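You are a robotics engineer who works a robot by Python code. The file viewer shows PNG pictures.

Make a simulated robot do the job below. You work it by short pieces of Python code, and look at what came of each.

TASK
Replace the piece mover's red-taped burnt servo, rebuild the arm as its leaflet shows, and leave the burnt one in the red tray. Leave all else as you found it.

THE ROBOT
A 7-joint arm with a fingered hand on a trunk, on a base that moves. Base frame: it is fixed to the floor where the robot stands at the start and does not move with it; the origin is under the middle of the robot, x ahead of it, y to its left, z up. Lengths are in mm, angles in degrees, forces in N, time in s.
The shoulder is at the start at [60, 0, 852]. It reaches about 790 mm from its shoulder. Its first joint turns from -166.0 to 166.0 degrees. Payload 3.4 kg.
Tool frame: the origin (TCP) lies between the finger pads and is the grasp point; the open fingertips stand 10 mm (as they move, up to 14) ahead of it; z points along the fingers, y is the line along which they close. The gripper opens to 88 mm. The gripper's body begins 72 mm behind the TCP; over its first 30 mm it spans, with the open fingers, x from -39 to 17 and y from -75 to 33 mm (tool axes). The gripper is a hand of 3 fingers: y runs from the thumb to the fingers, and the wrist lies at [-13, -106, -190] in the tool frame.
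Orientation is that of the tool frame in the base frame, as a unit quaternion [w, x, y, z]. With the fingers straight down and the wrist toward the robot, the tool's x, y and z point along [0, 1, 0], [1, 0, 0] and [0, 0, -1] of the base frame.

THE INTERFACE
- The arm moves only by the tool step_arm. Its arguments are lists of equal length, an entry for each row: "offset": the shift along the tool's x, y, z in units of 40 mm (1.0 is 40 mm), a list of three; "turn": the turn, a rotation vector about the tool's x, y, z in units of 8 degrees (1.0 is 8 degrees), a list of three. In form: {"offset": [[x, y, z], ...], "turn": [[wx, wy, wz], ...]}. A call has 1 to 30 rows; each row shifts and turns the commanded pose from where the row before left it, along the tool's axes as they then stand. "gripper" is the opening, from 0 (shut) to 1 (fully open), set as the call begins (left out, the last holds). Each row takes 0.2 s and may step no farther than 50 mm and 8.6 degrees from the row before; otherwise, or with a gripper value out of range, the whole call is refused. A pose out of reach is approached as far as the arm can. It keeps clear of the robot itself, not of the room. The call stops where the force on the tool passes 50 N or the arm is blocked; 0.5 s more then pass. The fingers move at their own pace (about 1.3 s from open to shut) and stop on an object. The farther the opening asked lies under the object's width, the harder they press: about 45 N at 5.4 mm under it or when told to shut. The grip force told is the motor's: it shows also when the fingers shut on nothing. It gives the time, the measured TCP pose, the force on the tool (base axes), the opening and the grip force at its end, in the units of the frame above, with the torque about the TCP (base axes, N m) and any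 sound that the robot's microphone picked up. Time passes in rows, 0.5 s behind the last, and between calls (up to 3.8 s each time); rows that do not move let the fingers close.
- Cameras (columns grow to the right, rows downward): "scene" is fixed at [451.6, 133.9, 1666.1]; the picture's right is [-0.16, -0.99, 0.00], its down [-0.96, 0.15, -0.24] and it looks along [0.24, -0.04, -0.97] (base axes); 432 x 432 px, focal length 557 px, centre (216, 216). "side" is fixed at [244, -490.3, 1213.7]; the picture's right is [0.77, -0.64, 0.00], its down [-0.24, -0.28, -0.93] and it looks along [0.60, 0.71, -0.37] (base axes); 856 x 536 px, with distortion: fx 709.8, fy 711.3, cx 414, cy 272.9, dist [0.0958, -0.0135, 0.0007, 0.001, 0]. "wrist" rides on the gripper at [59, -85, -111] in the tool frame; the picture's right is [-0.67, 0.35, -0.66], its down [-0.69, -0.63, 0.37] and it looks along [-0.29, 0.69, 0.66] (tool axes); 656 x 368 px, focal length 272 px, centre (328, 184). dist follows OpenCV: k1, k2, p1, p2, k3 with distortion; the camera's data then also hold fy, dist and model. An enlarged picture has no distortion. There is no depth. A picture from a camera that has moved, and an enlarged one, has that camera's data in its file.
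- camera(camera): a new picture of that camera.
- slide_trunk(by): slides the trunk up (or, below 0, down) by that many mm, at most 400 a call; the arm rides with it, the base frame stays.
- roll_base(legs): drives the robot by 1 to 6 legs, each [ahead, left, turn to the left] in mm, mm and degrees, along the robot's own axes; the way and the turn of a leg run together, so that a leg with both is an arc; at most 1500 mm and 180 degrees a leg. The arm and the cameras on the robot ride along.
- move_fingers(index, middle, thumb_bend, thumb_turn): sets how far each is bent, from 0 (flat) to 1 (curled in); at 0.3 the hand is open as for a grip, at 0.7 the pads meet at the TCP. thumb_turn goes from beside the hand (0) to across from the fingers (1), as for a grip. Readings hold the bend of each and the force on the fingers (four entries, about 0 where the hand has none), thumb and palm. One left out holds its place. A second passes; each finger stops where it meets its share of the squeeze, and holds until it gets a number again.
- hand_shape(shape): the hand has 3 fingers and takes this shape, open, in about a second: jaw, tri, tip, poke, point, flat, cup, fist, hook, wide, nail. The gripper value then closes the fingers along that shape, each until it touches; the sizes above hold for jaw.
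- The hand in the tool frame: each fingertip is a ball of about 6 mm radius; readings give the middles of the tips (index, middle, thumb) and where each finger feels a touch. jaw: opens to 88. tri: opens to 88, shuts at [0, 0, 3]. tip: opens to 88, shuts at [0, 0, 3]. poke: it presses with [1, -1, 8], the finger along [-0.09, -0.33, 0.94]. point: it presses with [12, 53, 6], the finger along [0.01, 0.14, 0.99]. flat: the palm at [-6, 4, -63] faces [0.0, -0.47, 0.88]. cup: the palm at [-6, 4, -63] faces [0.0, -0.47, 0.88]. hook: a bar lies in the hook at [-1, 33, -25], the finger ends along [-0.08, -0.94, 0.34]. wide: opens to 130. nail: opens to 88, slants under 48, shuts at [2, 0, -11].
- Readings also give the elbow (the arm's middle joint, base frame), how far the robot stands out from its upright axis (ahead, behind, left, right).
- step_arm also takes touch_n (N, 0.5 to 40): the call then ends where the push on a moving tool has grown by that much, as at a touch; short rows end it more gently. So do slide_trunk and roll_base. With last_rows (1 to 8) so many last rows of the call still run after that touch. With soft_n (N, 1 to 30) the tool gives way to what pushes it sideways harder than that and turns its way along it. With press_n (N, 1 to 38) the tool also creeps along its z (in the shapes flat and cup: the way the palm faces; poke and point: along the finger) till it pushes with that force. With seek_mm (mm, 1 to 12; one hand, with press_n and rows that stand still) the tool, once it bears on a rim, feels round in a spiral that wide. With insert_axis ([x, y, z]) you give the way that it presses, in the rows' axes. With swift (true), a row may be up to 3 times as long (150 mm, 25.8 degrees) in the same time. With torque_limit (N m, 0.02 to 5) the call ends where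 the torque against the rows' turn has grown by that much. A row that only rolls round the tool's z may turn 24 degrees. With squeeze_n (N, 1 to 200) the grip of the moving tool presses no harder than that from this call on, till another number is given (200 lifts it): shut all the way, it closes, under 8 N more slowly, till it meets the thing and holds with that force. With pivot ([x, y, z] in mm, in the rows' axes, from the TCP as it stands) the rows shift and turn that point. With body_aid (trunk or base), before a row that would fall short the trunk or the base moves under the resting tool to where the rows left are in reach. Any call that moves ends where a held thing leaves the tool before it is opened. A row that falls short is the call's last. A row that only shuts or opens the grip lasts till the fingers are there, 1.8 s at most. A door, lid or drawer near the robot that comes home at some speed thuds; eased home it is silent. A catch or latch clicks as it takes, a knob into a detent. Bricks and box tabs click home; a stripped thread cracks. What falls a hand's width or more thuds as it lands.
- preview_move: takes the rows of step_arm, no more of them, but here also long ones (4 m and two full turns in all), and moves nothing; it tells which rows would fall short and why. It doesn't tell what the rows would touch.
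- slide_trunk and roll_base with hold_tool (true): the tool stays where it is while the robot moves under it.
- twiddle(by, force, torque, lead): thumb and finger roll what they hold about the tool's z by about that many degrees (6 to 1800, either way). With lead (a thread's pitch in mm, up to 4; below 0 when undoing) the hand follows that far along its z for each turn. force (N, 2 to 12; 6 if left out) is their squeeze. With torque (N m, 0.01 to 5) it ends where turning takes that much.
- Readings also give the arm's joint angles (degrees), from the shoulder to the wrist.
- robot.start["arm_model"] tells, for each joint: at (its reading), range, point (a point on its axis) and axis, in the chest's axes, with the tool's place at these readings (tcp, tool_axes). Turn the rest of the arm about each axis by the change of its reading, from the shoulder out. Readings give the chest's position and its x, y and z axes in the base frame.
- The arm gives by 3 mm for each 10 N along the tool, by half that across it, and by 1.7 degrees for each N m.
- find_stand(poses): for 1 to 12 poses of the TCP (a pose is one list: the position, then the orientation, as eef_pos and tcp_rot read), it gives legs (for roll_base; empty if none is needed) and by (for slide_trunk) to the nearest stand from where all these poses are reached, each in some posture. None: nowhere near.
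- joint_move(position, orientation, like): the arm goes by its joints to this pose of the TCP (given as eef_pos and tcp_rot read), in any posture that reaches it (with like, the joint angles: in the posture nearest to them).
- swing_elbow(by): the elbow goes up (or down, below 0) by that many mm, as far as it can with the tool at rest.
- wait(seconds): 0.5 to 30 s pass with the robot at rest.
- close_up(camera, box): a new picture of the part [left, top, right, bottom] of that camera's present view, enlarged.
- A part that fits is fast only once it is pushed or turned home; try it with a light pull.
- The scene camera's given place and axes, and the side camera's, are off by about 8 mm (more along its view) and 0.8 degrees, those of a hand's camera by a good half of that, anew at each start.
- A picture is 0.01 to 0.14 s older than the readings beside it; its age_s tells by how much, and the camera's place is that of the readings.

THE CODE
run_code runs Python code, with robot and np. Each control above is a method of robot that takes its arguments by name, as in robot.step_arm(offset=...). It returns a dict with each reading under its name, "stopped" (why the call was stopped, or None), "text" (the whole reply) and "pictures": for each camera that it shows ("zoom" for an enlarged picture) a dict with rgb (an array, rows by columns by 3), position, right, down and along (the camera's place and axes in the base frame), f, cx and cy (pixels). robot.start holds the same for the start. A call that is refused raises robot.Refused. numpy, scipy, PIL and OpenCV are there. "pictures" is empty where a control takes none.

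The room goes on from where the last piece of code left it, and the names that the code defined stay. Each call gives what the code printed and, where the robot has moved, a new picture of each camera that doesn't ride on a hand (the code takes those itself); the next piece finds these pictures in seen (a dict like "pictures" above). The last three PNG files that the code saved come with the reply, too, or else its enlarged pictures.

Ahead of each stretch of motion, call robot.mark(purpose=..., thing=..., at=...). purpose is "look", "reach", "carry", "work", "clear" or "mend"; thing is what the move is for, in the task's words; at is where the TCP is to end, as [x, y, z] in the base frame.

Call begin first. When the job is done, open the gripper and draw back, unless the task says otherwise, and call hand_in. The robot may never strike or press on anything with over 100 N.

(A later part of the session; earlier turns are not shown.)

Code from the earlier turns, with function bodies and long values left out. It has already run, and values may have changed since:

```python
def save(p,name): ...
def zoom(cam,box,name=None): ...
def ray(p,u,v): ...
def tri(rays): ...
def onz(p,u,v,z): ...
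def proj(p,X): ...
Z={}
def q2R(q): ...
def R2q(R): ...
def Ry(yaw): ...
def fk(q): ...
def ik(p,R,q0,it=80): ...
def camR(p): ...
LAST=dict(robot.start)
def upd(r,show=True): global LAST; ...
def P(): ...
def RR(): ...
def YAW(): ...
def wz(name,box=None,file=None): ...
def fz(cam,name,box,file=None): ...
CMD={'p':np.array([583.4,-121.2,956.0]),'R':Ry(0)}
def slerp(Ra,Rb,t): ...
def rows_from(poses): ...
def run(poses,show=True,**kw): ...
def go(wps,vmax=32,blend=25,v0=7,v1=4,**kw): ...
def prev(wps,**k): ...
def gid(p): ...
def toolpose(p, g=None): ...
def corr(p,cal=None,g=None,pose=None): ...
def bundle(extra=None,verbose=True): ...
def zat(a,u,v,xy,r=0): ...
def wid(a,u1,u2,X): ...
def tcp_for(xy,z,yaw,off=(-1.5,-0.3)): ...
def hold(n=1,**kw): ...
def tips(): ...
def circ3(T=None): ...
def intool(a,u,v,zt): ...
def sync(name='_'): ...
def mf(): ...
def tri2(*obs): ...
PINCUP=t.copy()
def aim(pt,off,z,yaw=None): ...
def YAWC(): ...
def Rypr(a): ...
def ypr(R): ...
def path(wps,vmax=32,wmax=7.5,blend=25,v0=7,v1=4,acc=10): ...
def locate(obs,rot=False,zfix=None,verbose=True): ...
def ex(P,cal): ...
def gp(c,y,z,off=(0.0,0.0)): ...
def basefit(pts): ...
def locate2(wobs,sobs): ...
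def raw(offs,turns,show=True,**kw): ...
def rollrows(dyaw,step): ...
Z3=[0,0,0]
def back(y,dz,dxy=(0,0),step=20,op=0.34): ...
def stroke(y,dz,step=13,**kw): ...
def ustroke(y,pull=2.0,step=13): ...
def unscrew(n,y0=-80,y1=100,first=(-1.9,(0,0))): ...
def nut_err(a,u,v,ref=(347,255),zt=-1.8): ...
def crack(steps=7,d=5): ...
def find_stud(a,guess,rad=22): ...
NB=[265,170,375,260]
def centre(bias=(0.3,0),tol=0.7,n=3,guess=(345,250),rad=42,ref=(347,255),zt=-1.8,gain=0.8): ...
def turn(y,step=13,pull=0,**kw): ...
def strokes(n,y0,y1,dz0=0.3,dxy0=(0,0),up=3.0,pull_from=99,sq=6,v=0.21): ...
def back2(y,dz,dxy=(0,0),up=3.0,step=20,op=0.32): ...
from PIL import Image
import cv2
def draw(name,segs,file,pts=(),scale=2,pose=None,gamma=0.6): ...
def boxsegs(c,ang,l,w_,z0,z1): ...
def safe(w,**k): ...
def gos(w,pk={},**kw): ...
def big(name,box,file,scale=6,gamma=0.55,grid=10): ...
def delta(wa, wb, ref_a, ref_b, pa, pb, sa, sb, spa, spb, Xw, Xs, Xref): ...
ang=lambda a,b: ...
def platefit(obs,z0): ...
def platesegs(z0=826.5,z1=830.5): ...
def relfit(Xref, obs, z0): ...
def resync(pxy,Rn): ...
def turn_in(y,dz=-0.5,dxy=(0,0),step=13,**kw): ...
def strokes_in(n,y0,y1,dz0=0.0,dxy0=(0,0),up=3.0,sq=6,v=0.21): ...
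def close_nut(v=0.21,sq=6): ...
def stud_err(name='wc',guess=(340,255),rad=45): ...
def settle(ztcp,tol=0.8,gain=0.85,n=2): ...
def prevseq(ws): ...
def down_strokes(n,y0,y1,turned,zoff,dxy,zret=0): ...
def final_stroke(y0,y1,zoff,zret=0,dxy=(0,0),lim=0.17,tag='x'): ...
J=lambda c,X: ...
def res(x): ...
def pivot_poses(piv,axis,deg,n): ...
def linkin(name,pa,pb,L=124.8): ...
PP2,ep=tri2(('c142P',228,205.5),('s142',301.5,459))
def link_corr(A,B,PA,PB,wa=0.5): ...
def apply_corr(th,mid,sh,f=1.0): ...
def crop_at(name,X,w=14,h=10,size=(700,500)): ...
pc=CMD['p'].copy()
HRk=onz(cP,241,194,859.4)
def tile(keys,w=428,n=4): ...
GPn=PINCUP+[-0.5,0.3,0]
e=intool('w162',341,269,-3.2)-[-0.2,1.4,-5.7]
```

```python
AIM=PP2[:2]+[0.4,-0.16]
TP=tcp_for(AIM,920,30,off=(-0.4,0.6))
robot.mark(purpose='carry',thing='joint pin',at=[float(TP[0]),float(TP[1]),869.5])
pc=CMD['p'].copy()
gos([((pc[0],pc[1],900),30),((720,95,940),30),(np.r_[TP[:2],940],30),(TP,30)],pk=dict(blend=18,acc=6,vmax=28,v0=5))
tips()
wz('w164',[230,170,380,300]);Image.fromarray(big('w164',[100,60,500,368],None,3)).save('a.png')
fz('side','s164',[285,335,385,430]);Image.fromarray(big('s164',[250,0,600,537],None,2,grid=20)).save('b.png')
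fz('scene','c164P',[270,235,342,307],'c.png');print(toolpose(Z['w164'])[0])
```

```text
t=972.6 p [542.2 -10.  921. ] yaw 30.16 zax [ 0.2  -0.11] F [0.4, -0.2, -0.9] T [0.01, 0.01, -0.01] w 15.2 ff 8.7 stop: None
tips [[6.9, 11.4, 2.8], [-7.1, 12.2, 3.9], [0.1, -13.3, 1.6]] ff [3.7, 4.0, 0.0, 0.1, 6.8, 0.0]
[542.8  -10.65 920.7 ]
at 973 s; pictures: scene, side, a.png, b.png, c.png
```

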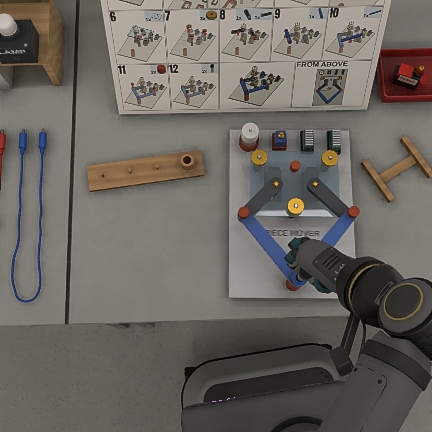

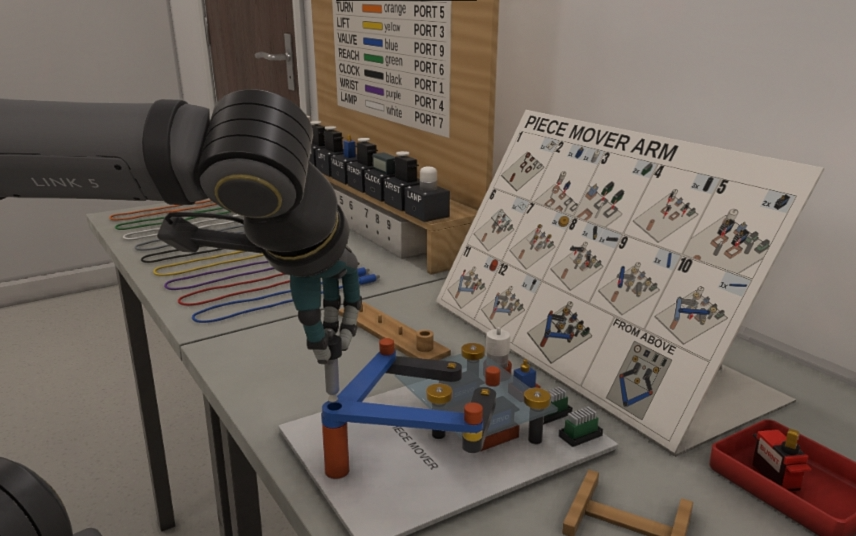

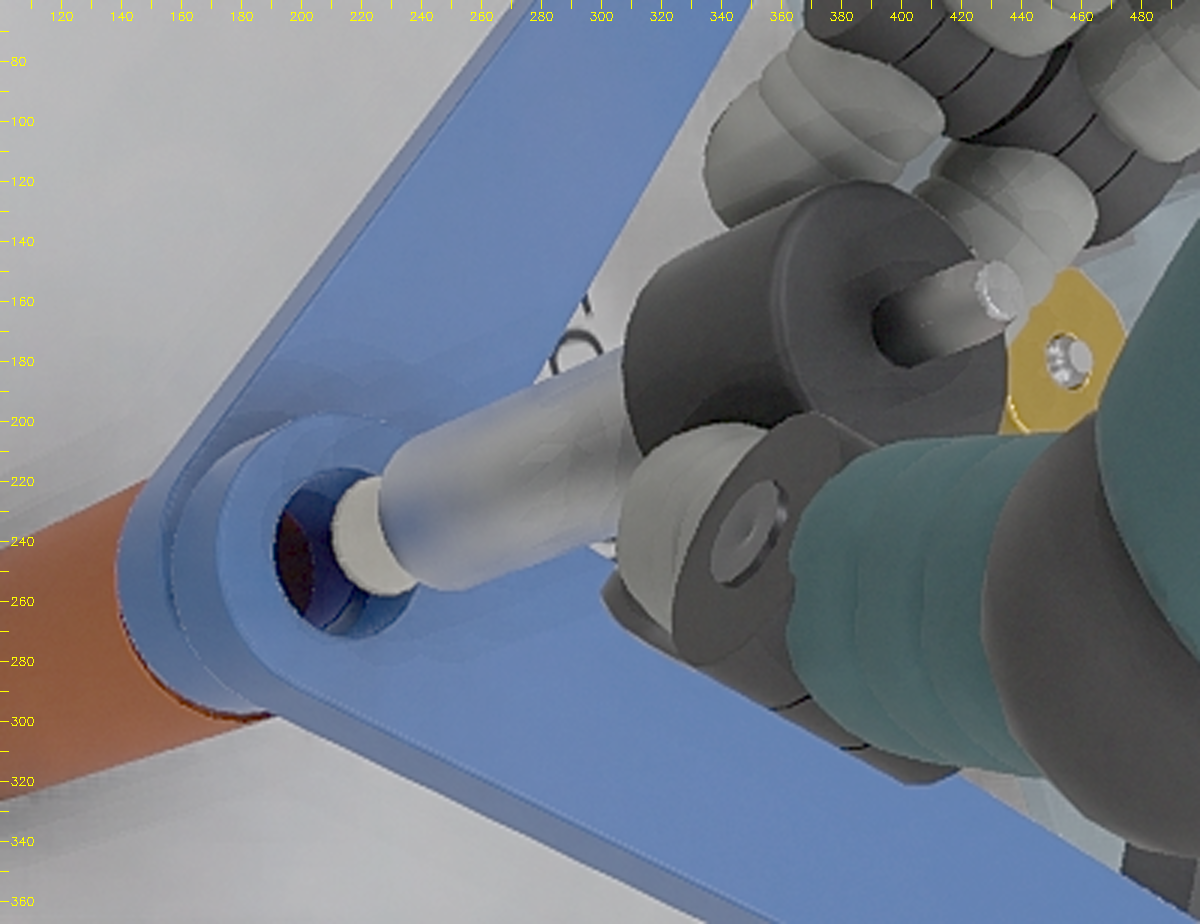

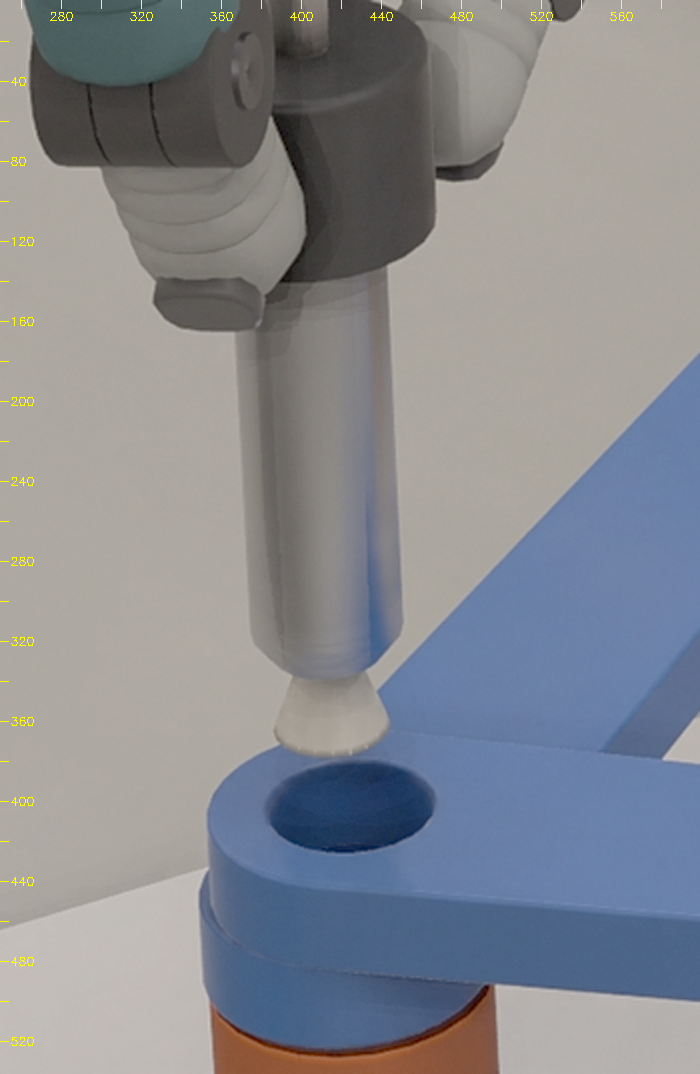

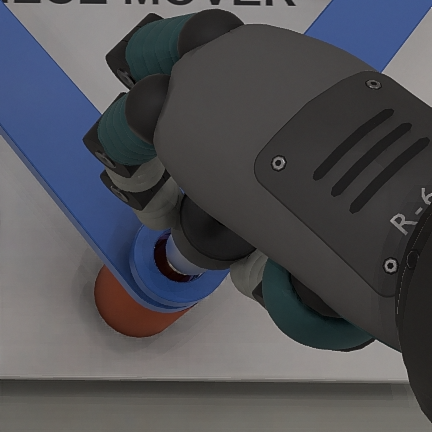

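```python
xt=relfit(HRk,[('s164',(415,362),(425,402)),('w164',(227.5,238),(215,244))],866)
xh=relfit(HRk,[('s164',(400.5,22),(425,402)),('w164',(396,175),(215,244))],926)
xs=relfit(HRk,[('s164',(412.5,309),(425,402)),('w164',(248,228.5),(215,244))],876)
off_=HRk[:2]-AIM;print(xt[:2]+off_,xs[:2]+off_,xh[:2]+off_,np.degrees((xh[:2]-xt[:2])/(xh[2]-xt[2])))
```

```text
dx dy z [ -1.14   0.39 867.09] res [ 0.04 -0.04 -0.05  0.01]
dx dy z [ -0.77   0.25 926.68] res [-0.26  0.4   0.44 -0.19]
dx dy z [ -1.02   0.73 876.38] res [-0.11  0.1   0.14 -0.04]
[-0.94 -0.4 ] [-0.82 -0.06] [-0.57 -0.54] [ 0.35 -0.14]
at 973 s; pictures: none, as the robot has not moved
```

```python
pc=CMD['p'].copy();Rn=CMD['R'].copy();sh=np.array([0.85,0.3,0])
zs=[1.5,4.5,8,11,14,16.5,19,21.5,24,26.5,29,32,35.5,39,42.5,45.5,48,50,51.5,53,54.5]
r=run([(pc+sh+[0,0,-z],Rn) for z in zs],touch_n=3)
tips();print([l for l in LAST['text'].split('\n') if 'heard' in l])
fz('side','s165',[285,355,385,450],'b.png')
wz('w165',[230,170,380,300],'a.png')
```

```text
t=977.5 p [544.4 -12.  868.7] yaw 30.16 zax [ 0.1  -0.06] F [-0.5, 0.1, 0.7] T [0.04, 0.02, 0.0] w 14.5 ff 8.0 stop: stopped in row 21: the force on the tool changed by as much as was asked; the commanded pose now lies on the row's line, as far along as the tool got
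STOPPED stopped in row 21: the force on the tool changed by as much as was asked; the commanded pose now lies on the row's line, as far along as the tool got
tips [[6.9, 12.4, 2.9], [-8.1, 12.4, 2.6], [0.8, -13.8, 1.9]] ff [3.7, 3.4, 0.1, 0.1, 7.3, 0.0]
[]
at 977 s; pictures: scene, side, b.png, a.png
```

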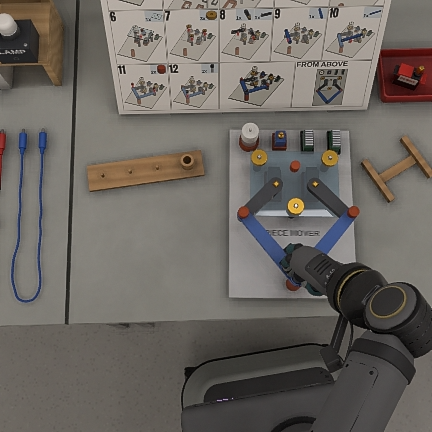

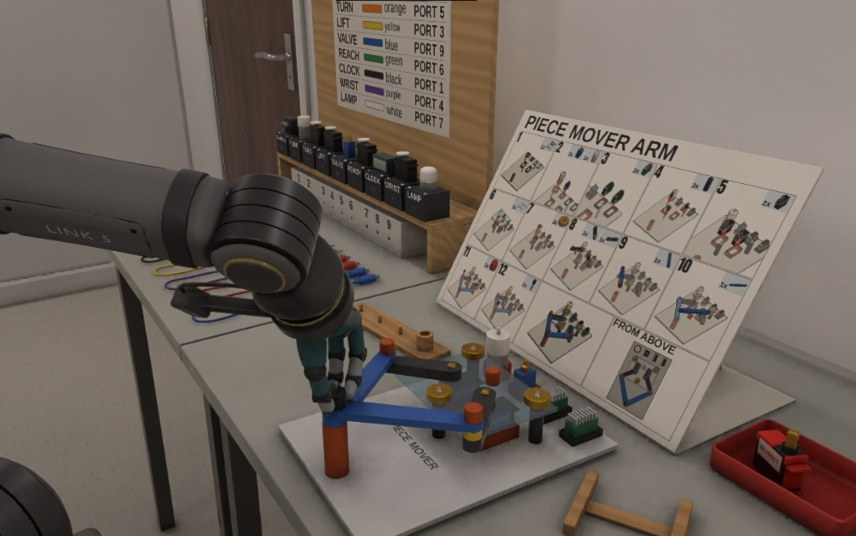

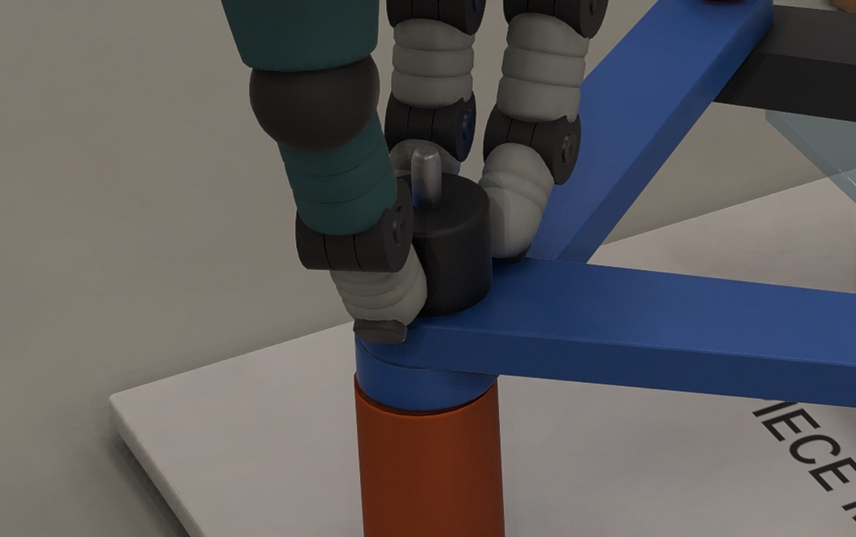

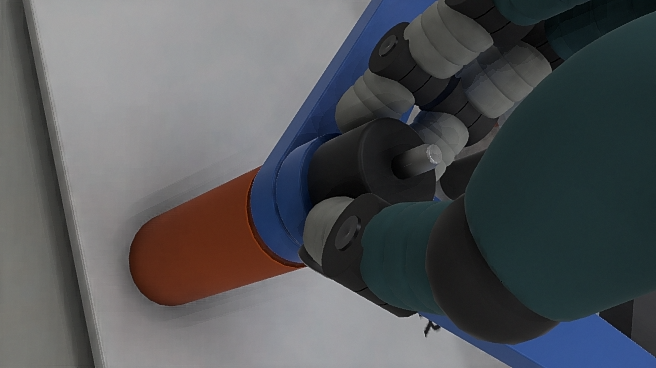

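```python
t=resync(pc+sh,Rn);pc=CMD['p'].copy()
END=np.array([490.,-170.,975.])
robot.mark(purpose='clear',thing='joint pin',at=[float(a) for a in END])
hold(2,gripper=0.36)
gos([((pc[0],pc[1],935),30),(END,10)],pk=dict(blend=22),gripper=0.7)
fz('scene','c166',[215,115,375,305],'a.png')
fz('side','s166',[300,315,620,490],'b.png')
fz('scene','c166L',[200,40,385,120],'c.png')
```

```text
t=978.8 p [544.7 -12.3 868.4] yaw 30.16 zax [ 0.1  -0.06] F [0.0, 0.7, 0.1] T [0.01, 0.0, 0.02] w 31.5 ff 0.0 stop: None
t=981.5 p [ 489.9 -170.5  975.4] yaw 10.14 zax [ 0.34 -0.13] F [1.4, 0.6, 0.3] T [-0.01, -0.02, -0.03] w 59.9 ff 0.1 stop: None
at 981 s; pictures: scene, side, a.png, b.png, c.png
```

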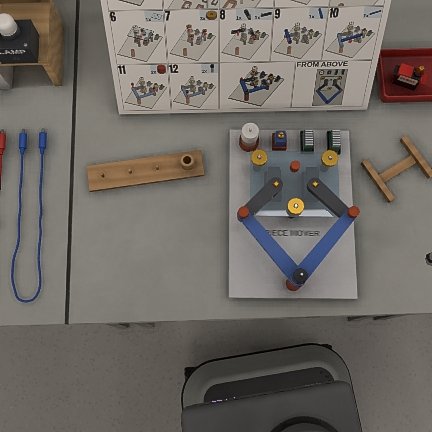

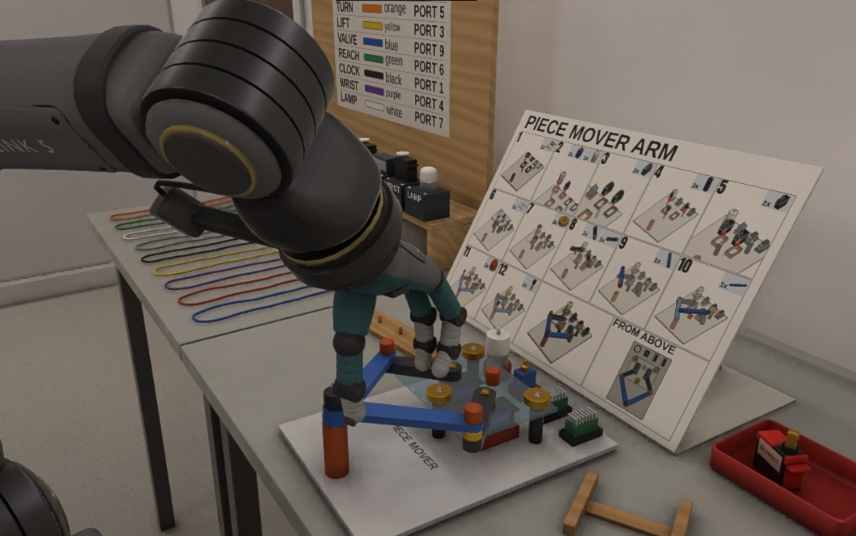

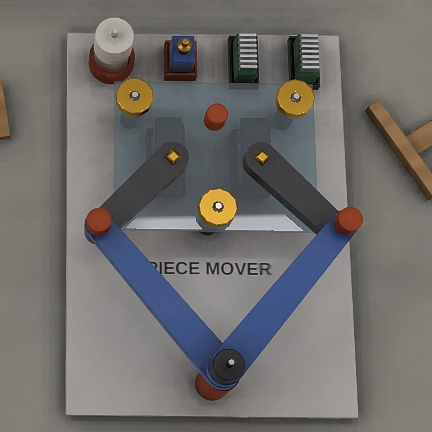

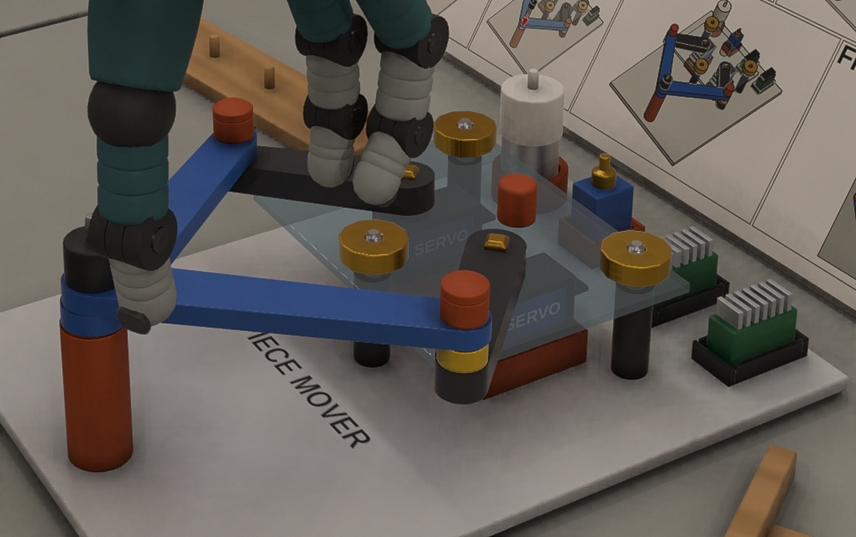

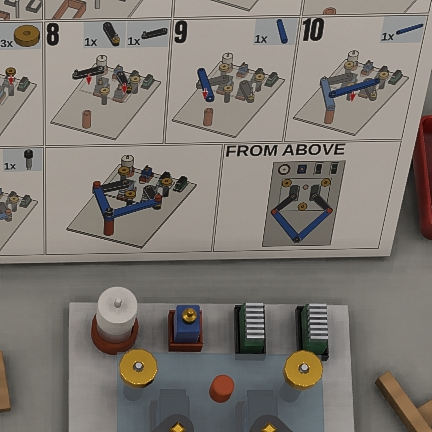

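```python
print('pin head top',tri2(('c166',229,364),('s166',91,240)))
print('capL',tri2(('c166',99,219),('s166',233,105)),'capR',tri2(('c166',348.5,219),('s166',465,282)))
a=robot.start['pictures']['scene']['rgb'];b=robot.camera(camera='scene')['pictures']['scene']['rgb']
Image.fromarray(np.hstack([cv2.resize(a,(800,800),interpolation=cv2.INTER_CUBIC),cv2.resize(b,(800,800),interpolation=cv2.INTER_CUBIC)])).save('a.png')
fz('side','s167P',[295,370,375,450]);fz('side','s167R',[440,380,520,455]);fz('side','s167L',[350,325,430,390])
Image.fromarray(np.hstack([Z['s167P']['rgb'][:,200:650],Z['s167L']['rgb'][:,150:650],Z['s167R']['rgb'][:,150:650]])).save('b.png')
fz('scene','c167',[290,55,362,127],'c.png')
```

```text
pin head top (array([545.89, -10.52, 873.83]), [0.38215876609691807, 0.38215876609684146])
capL (array([653.38,  52.1 , 863.63]), [0.0813668486991289, 0.08136684869918087]) capR (array([ 626.27, -105.73,  870.49]), [0.2614792894507499, 0.26147928945075716])
at 981 s; pictures: a.png, b.png, c.png
```

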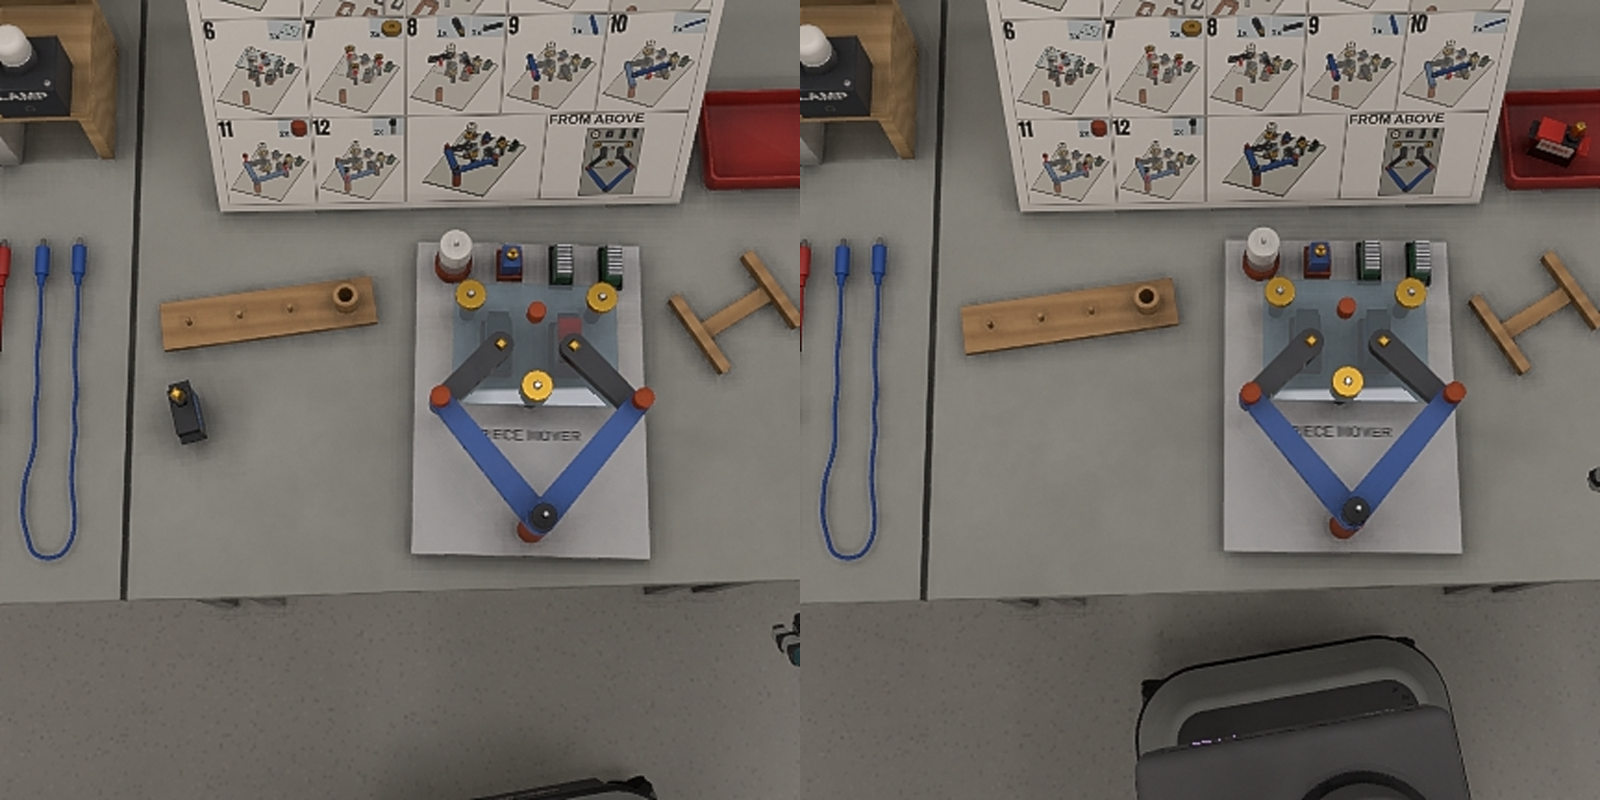

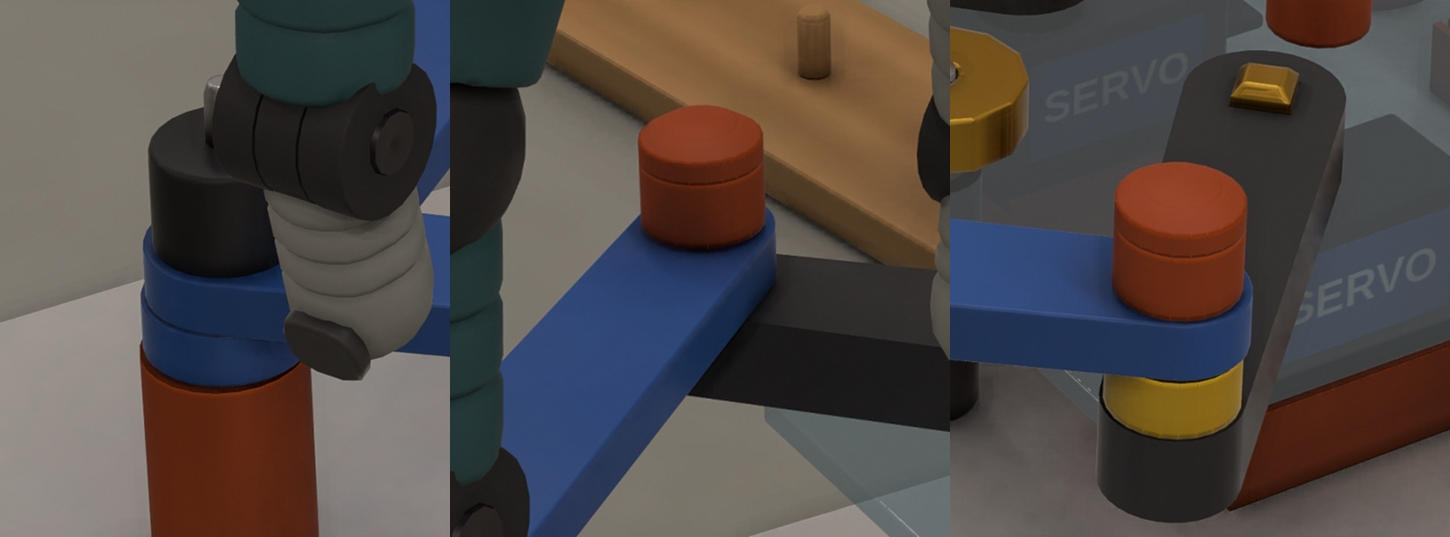

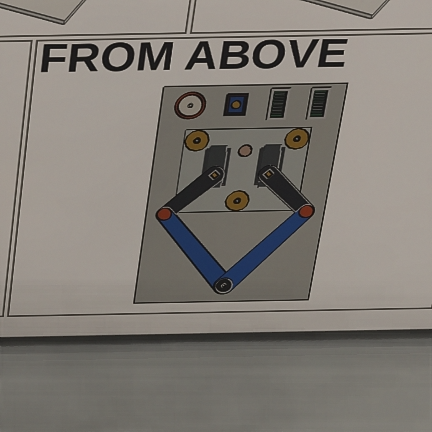

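Request:
hand_in()

```text
Handed in.
```

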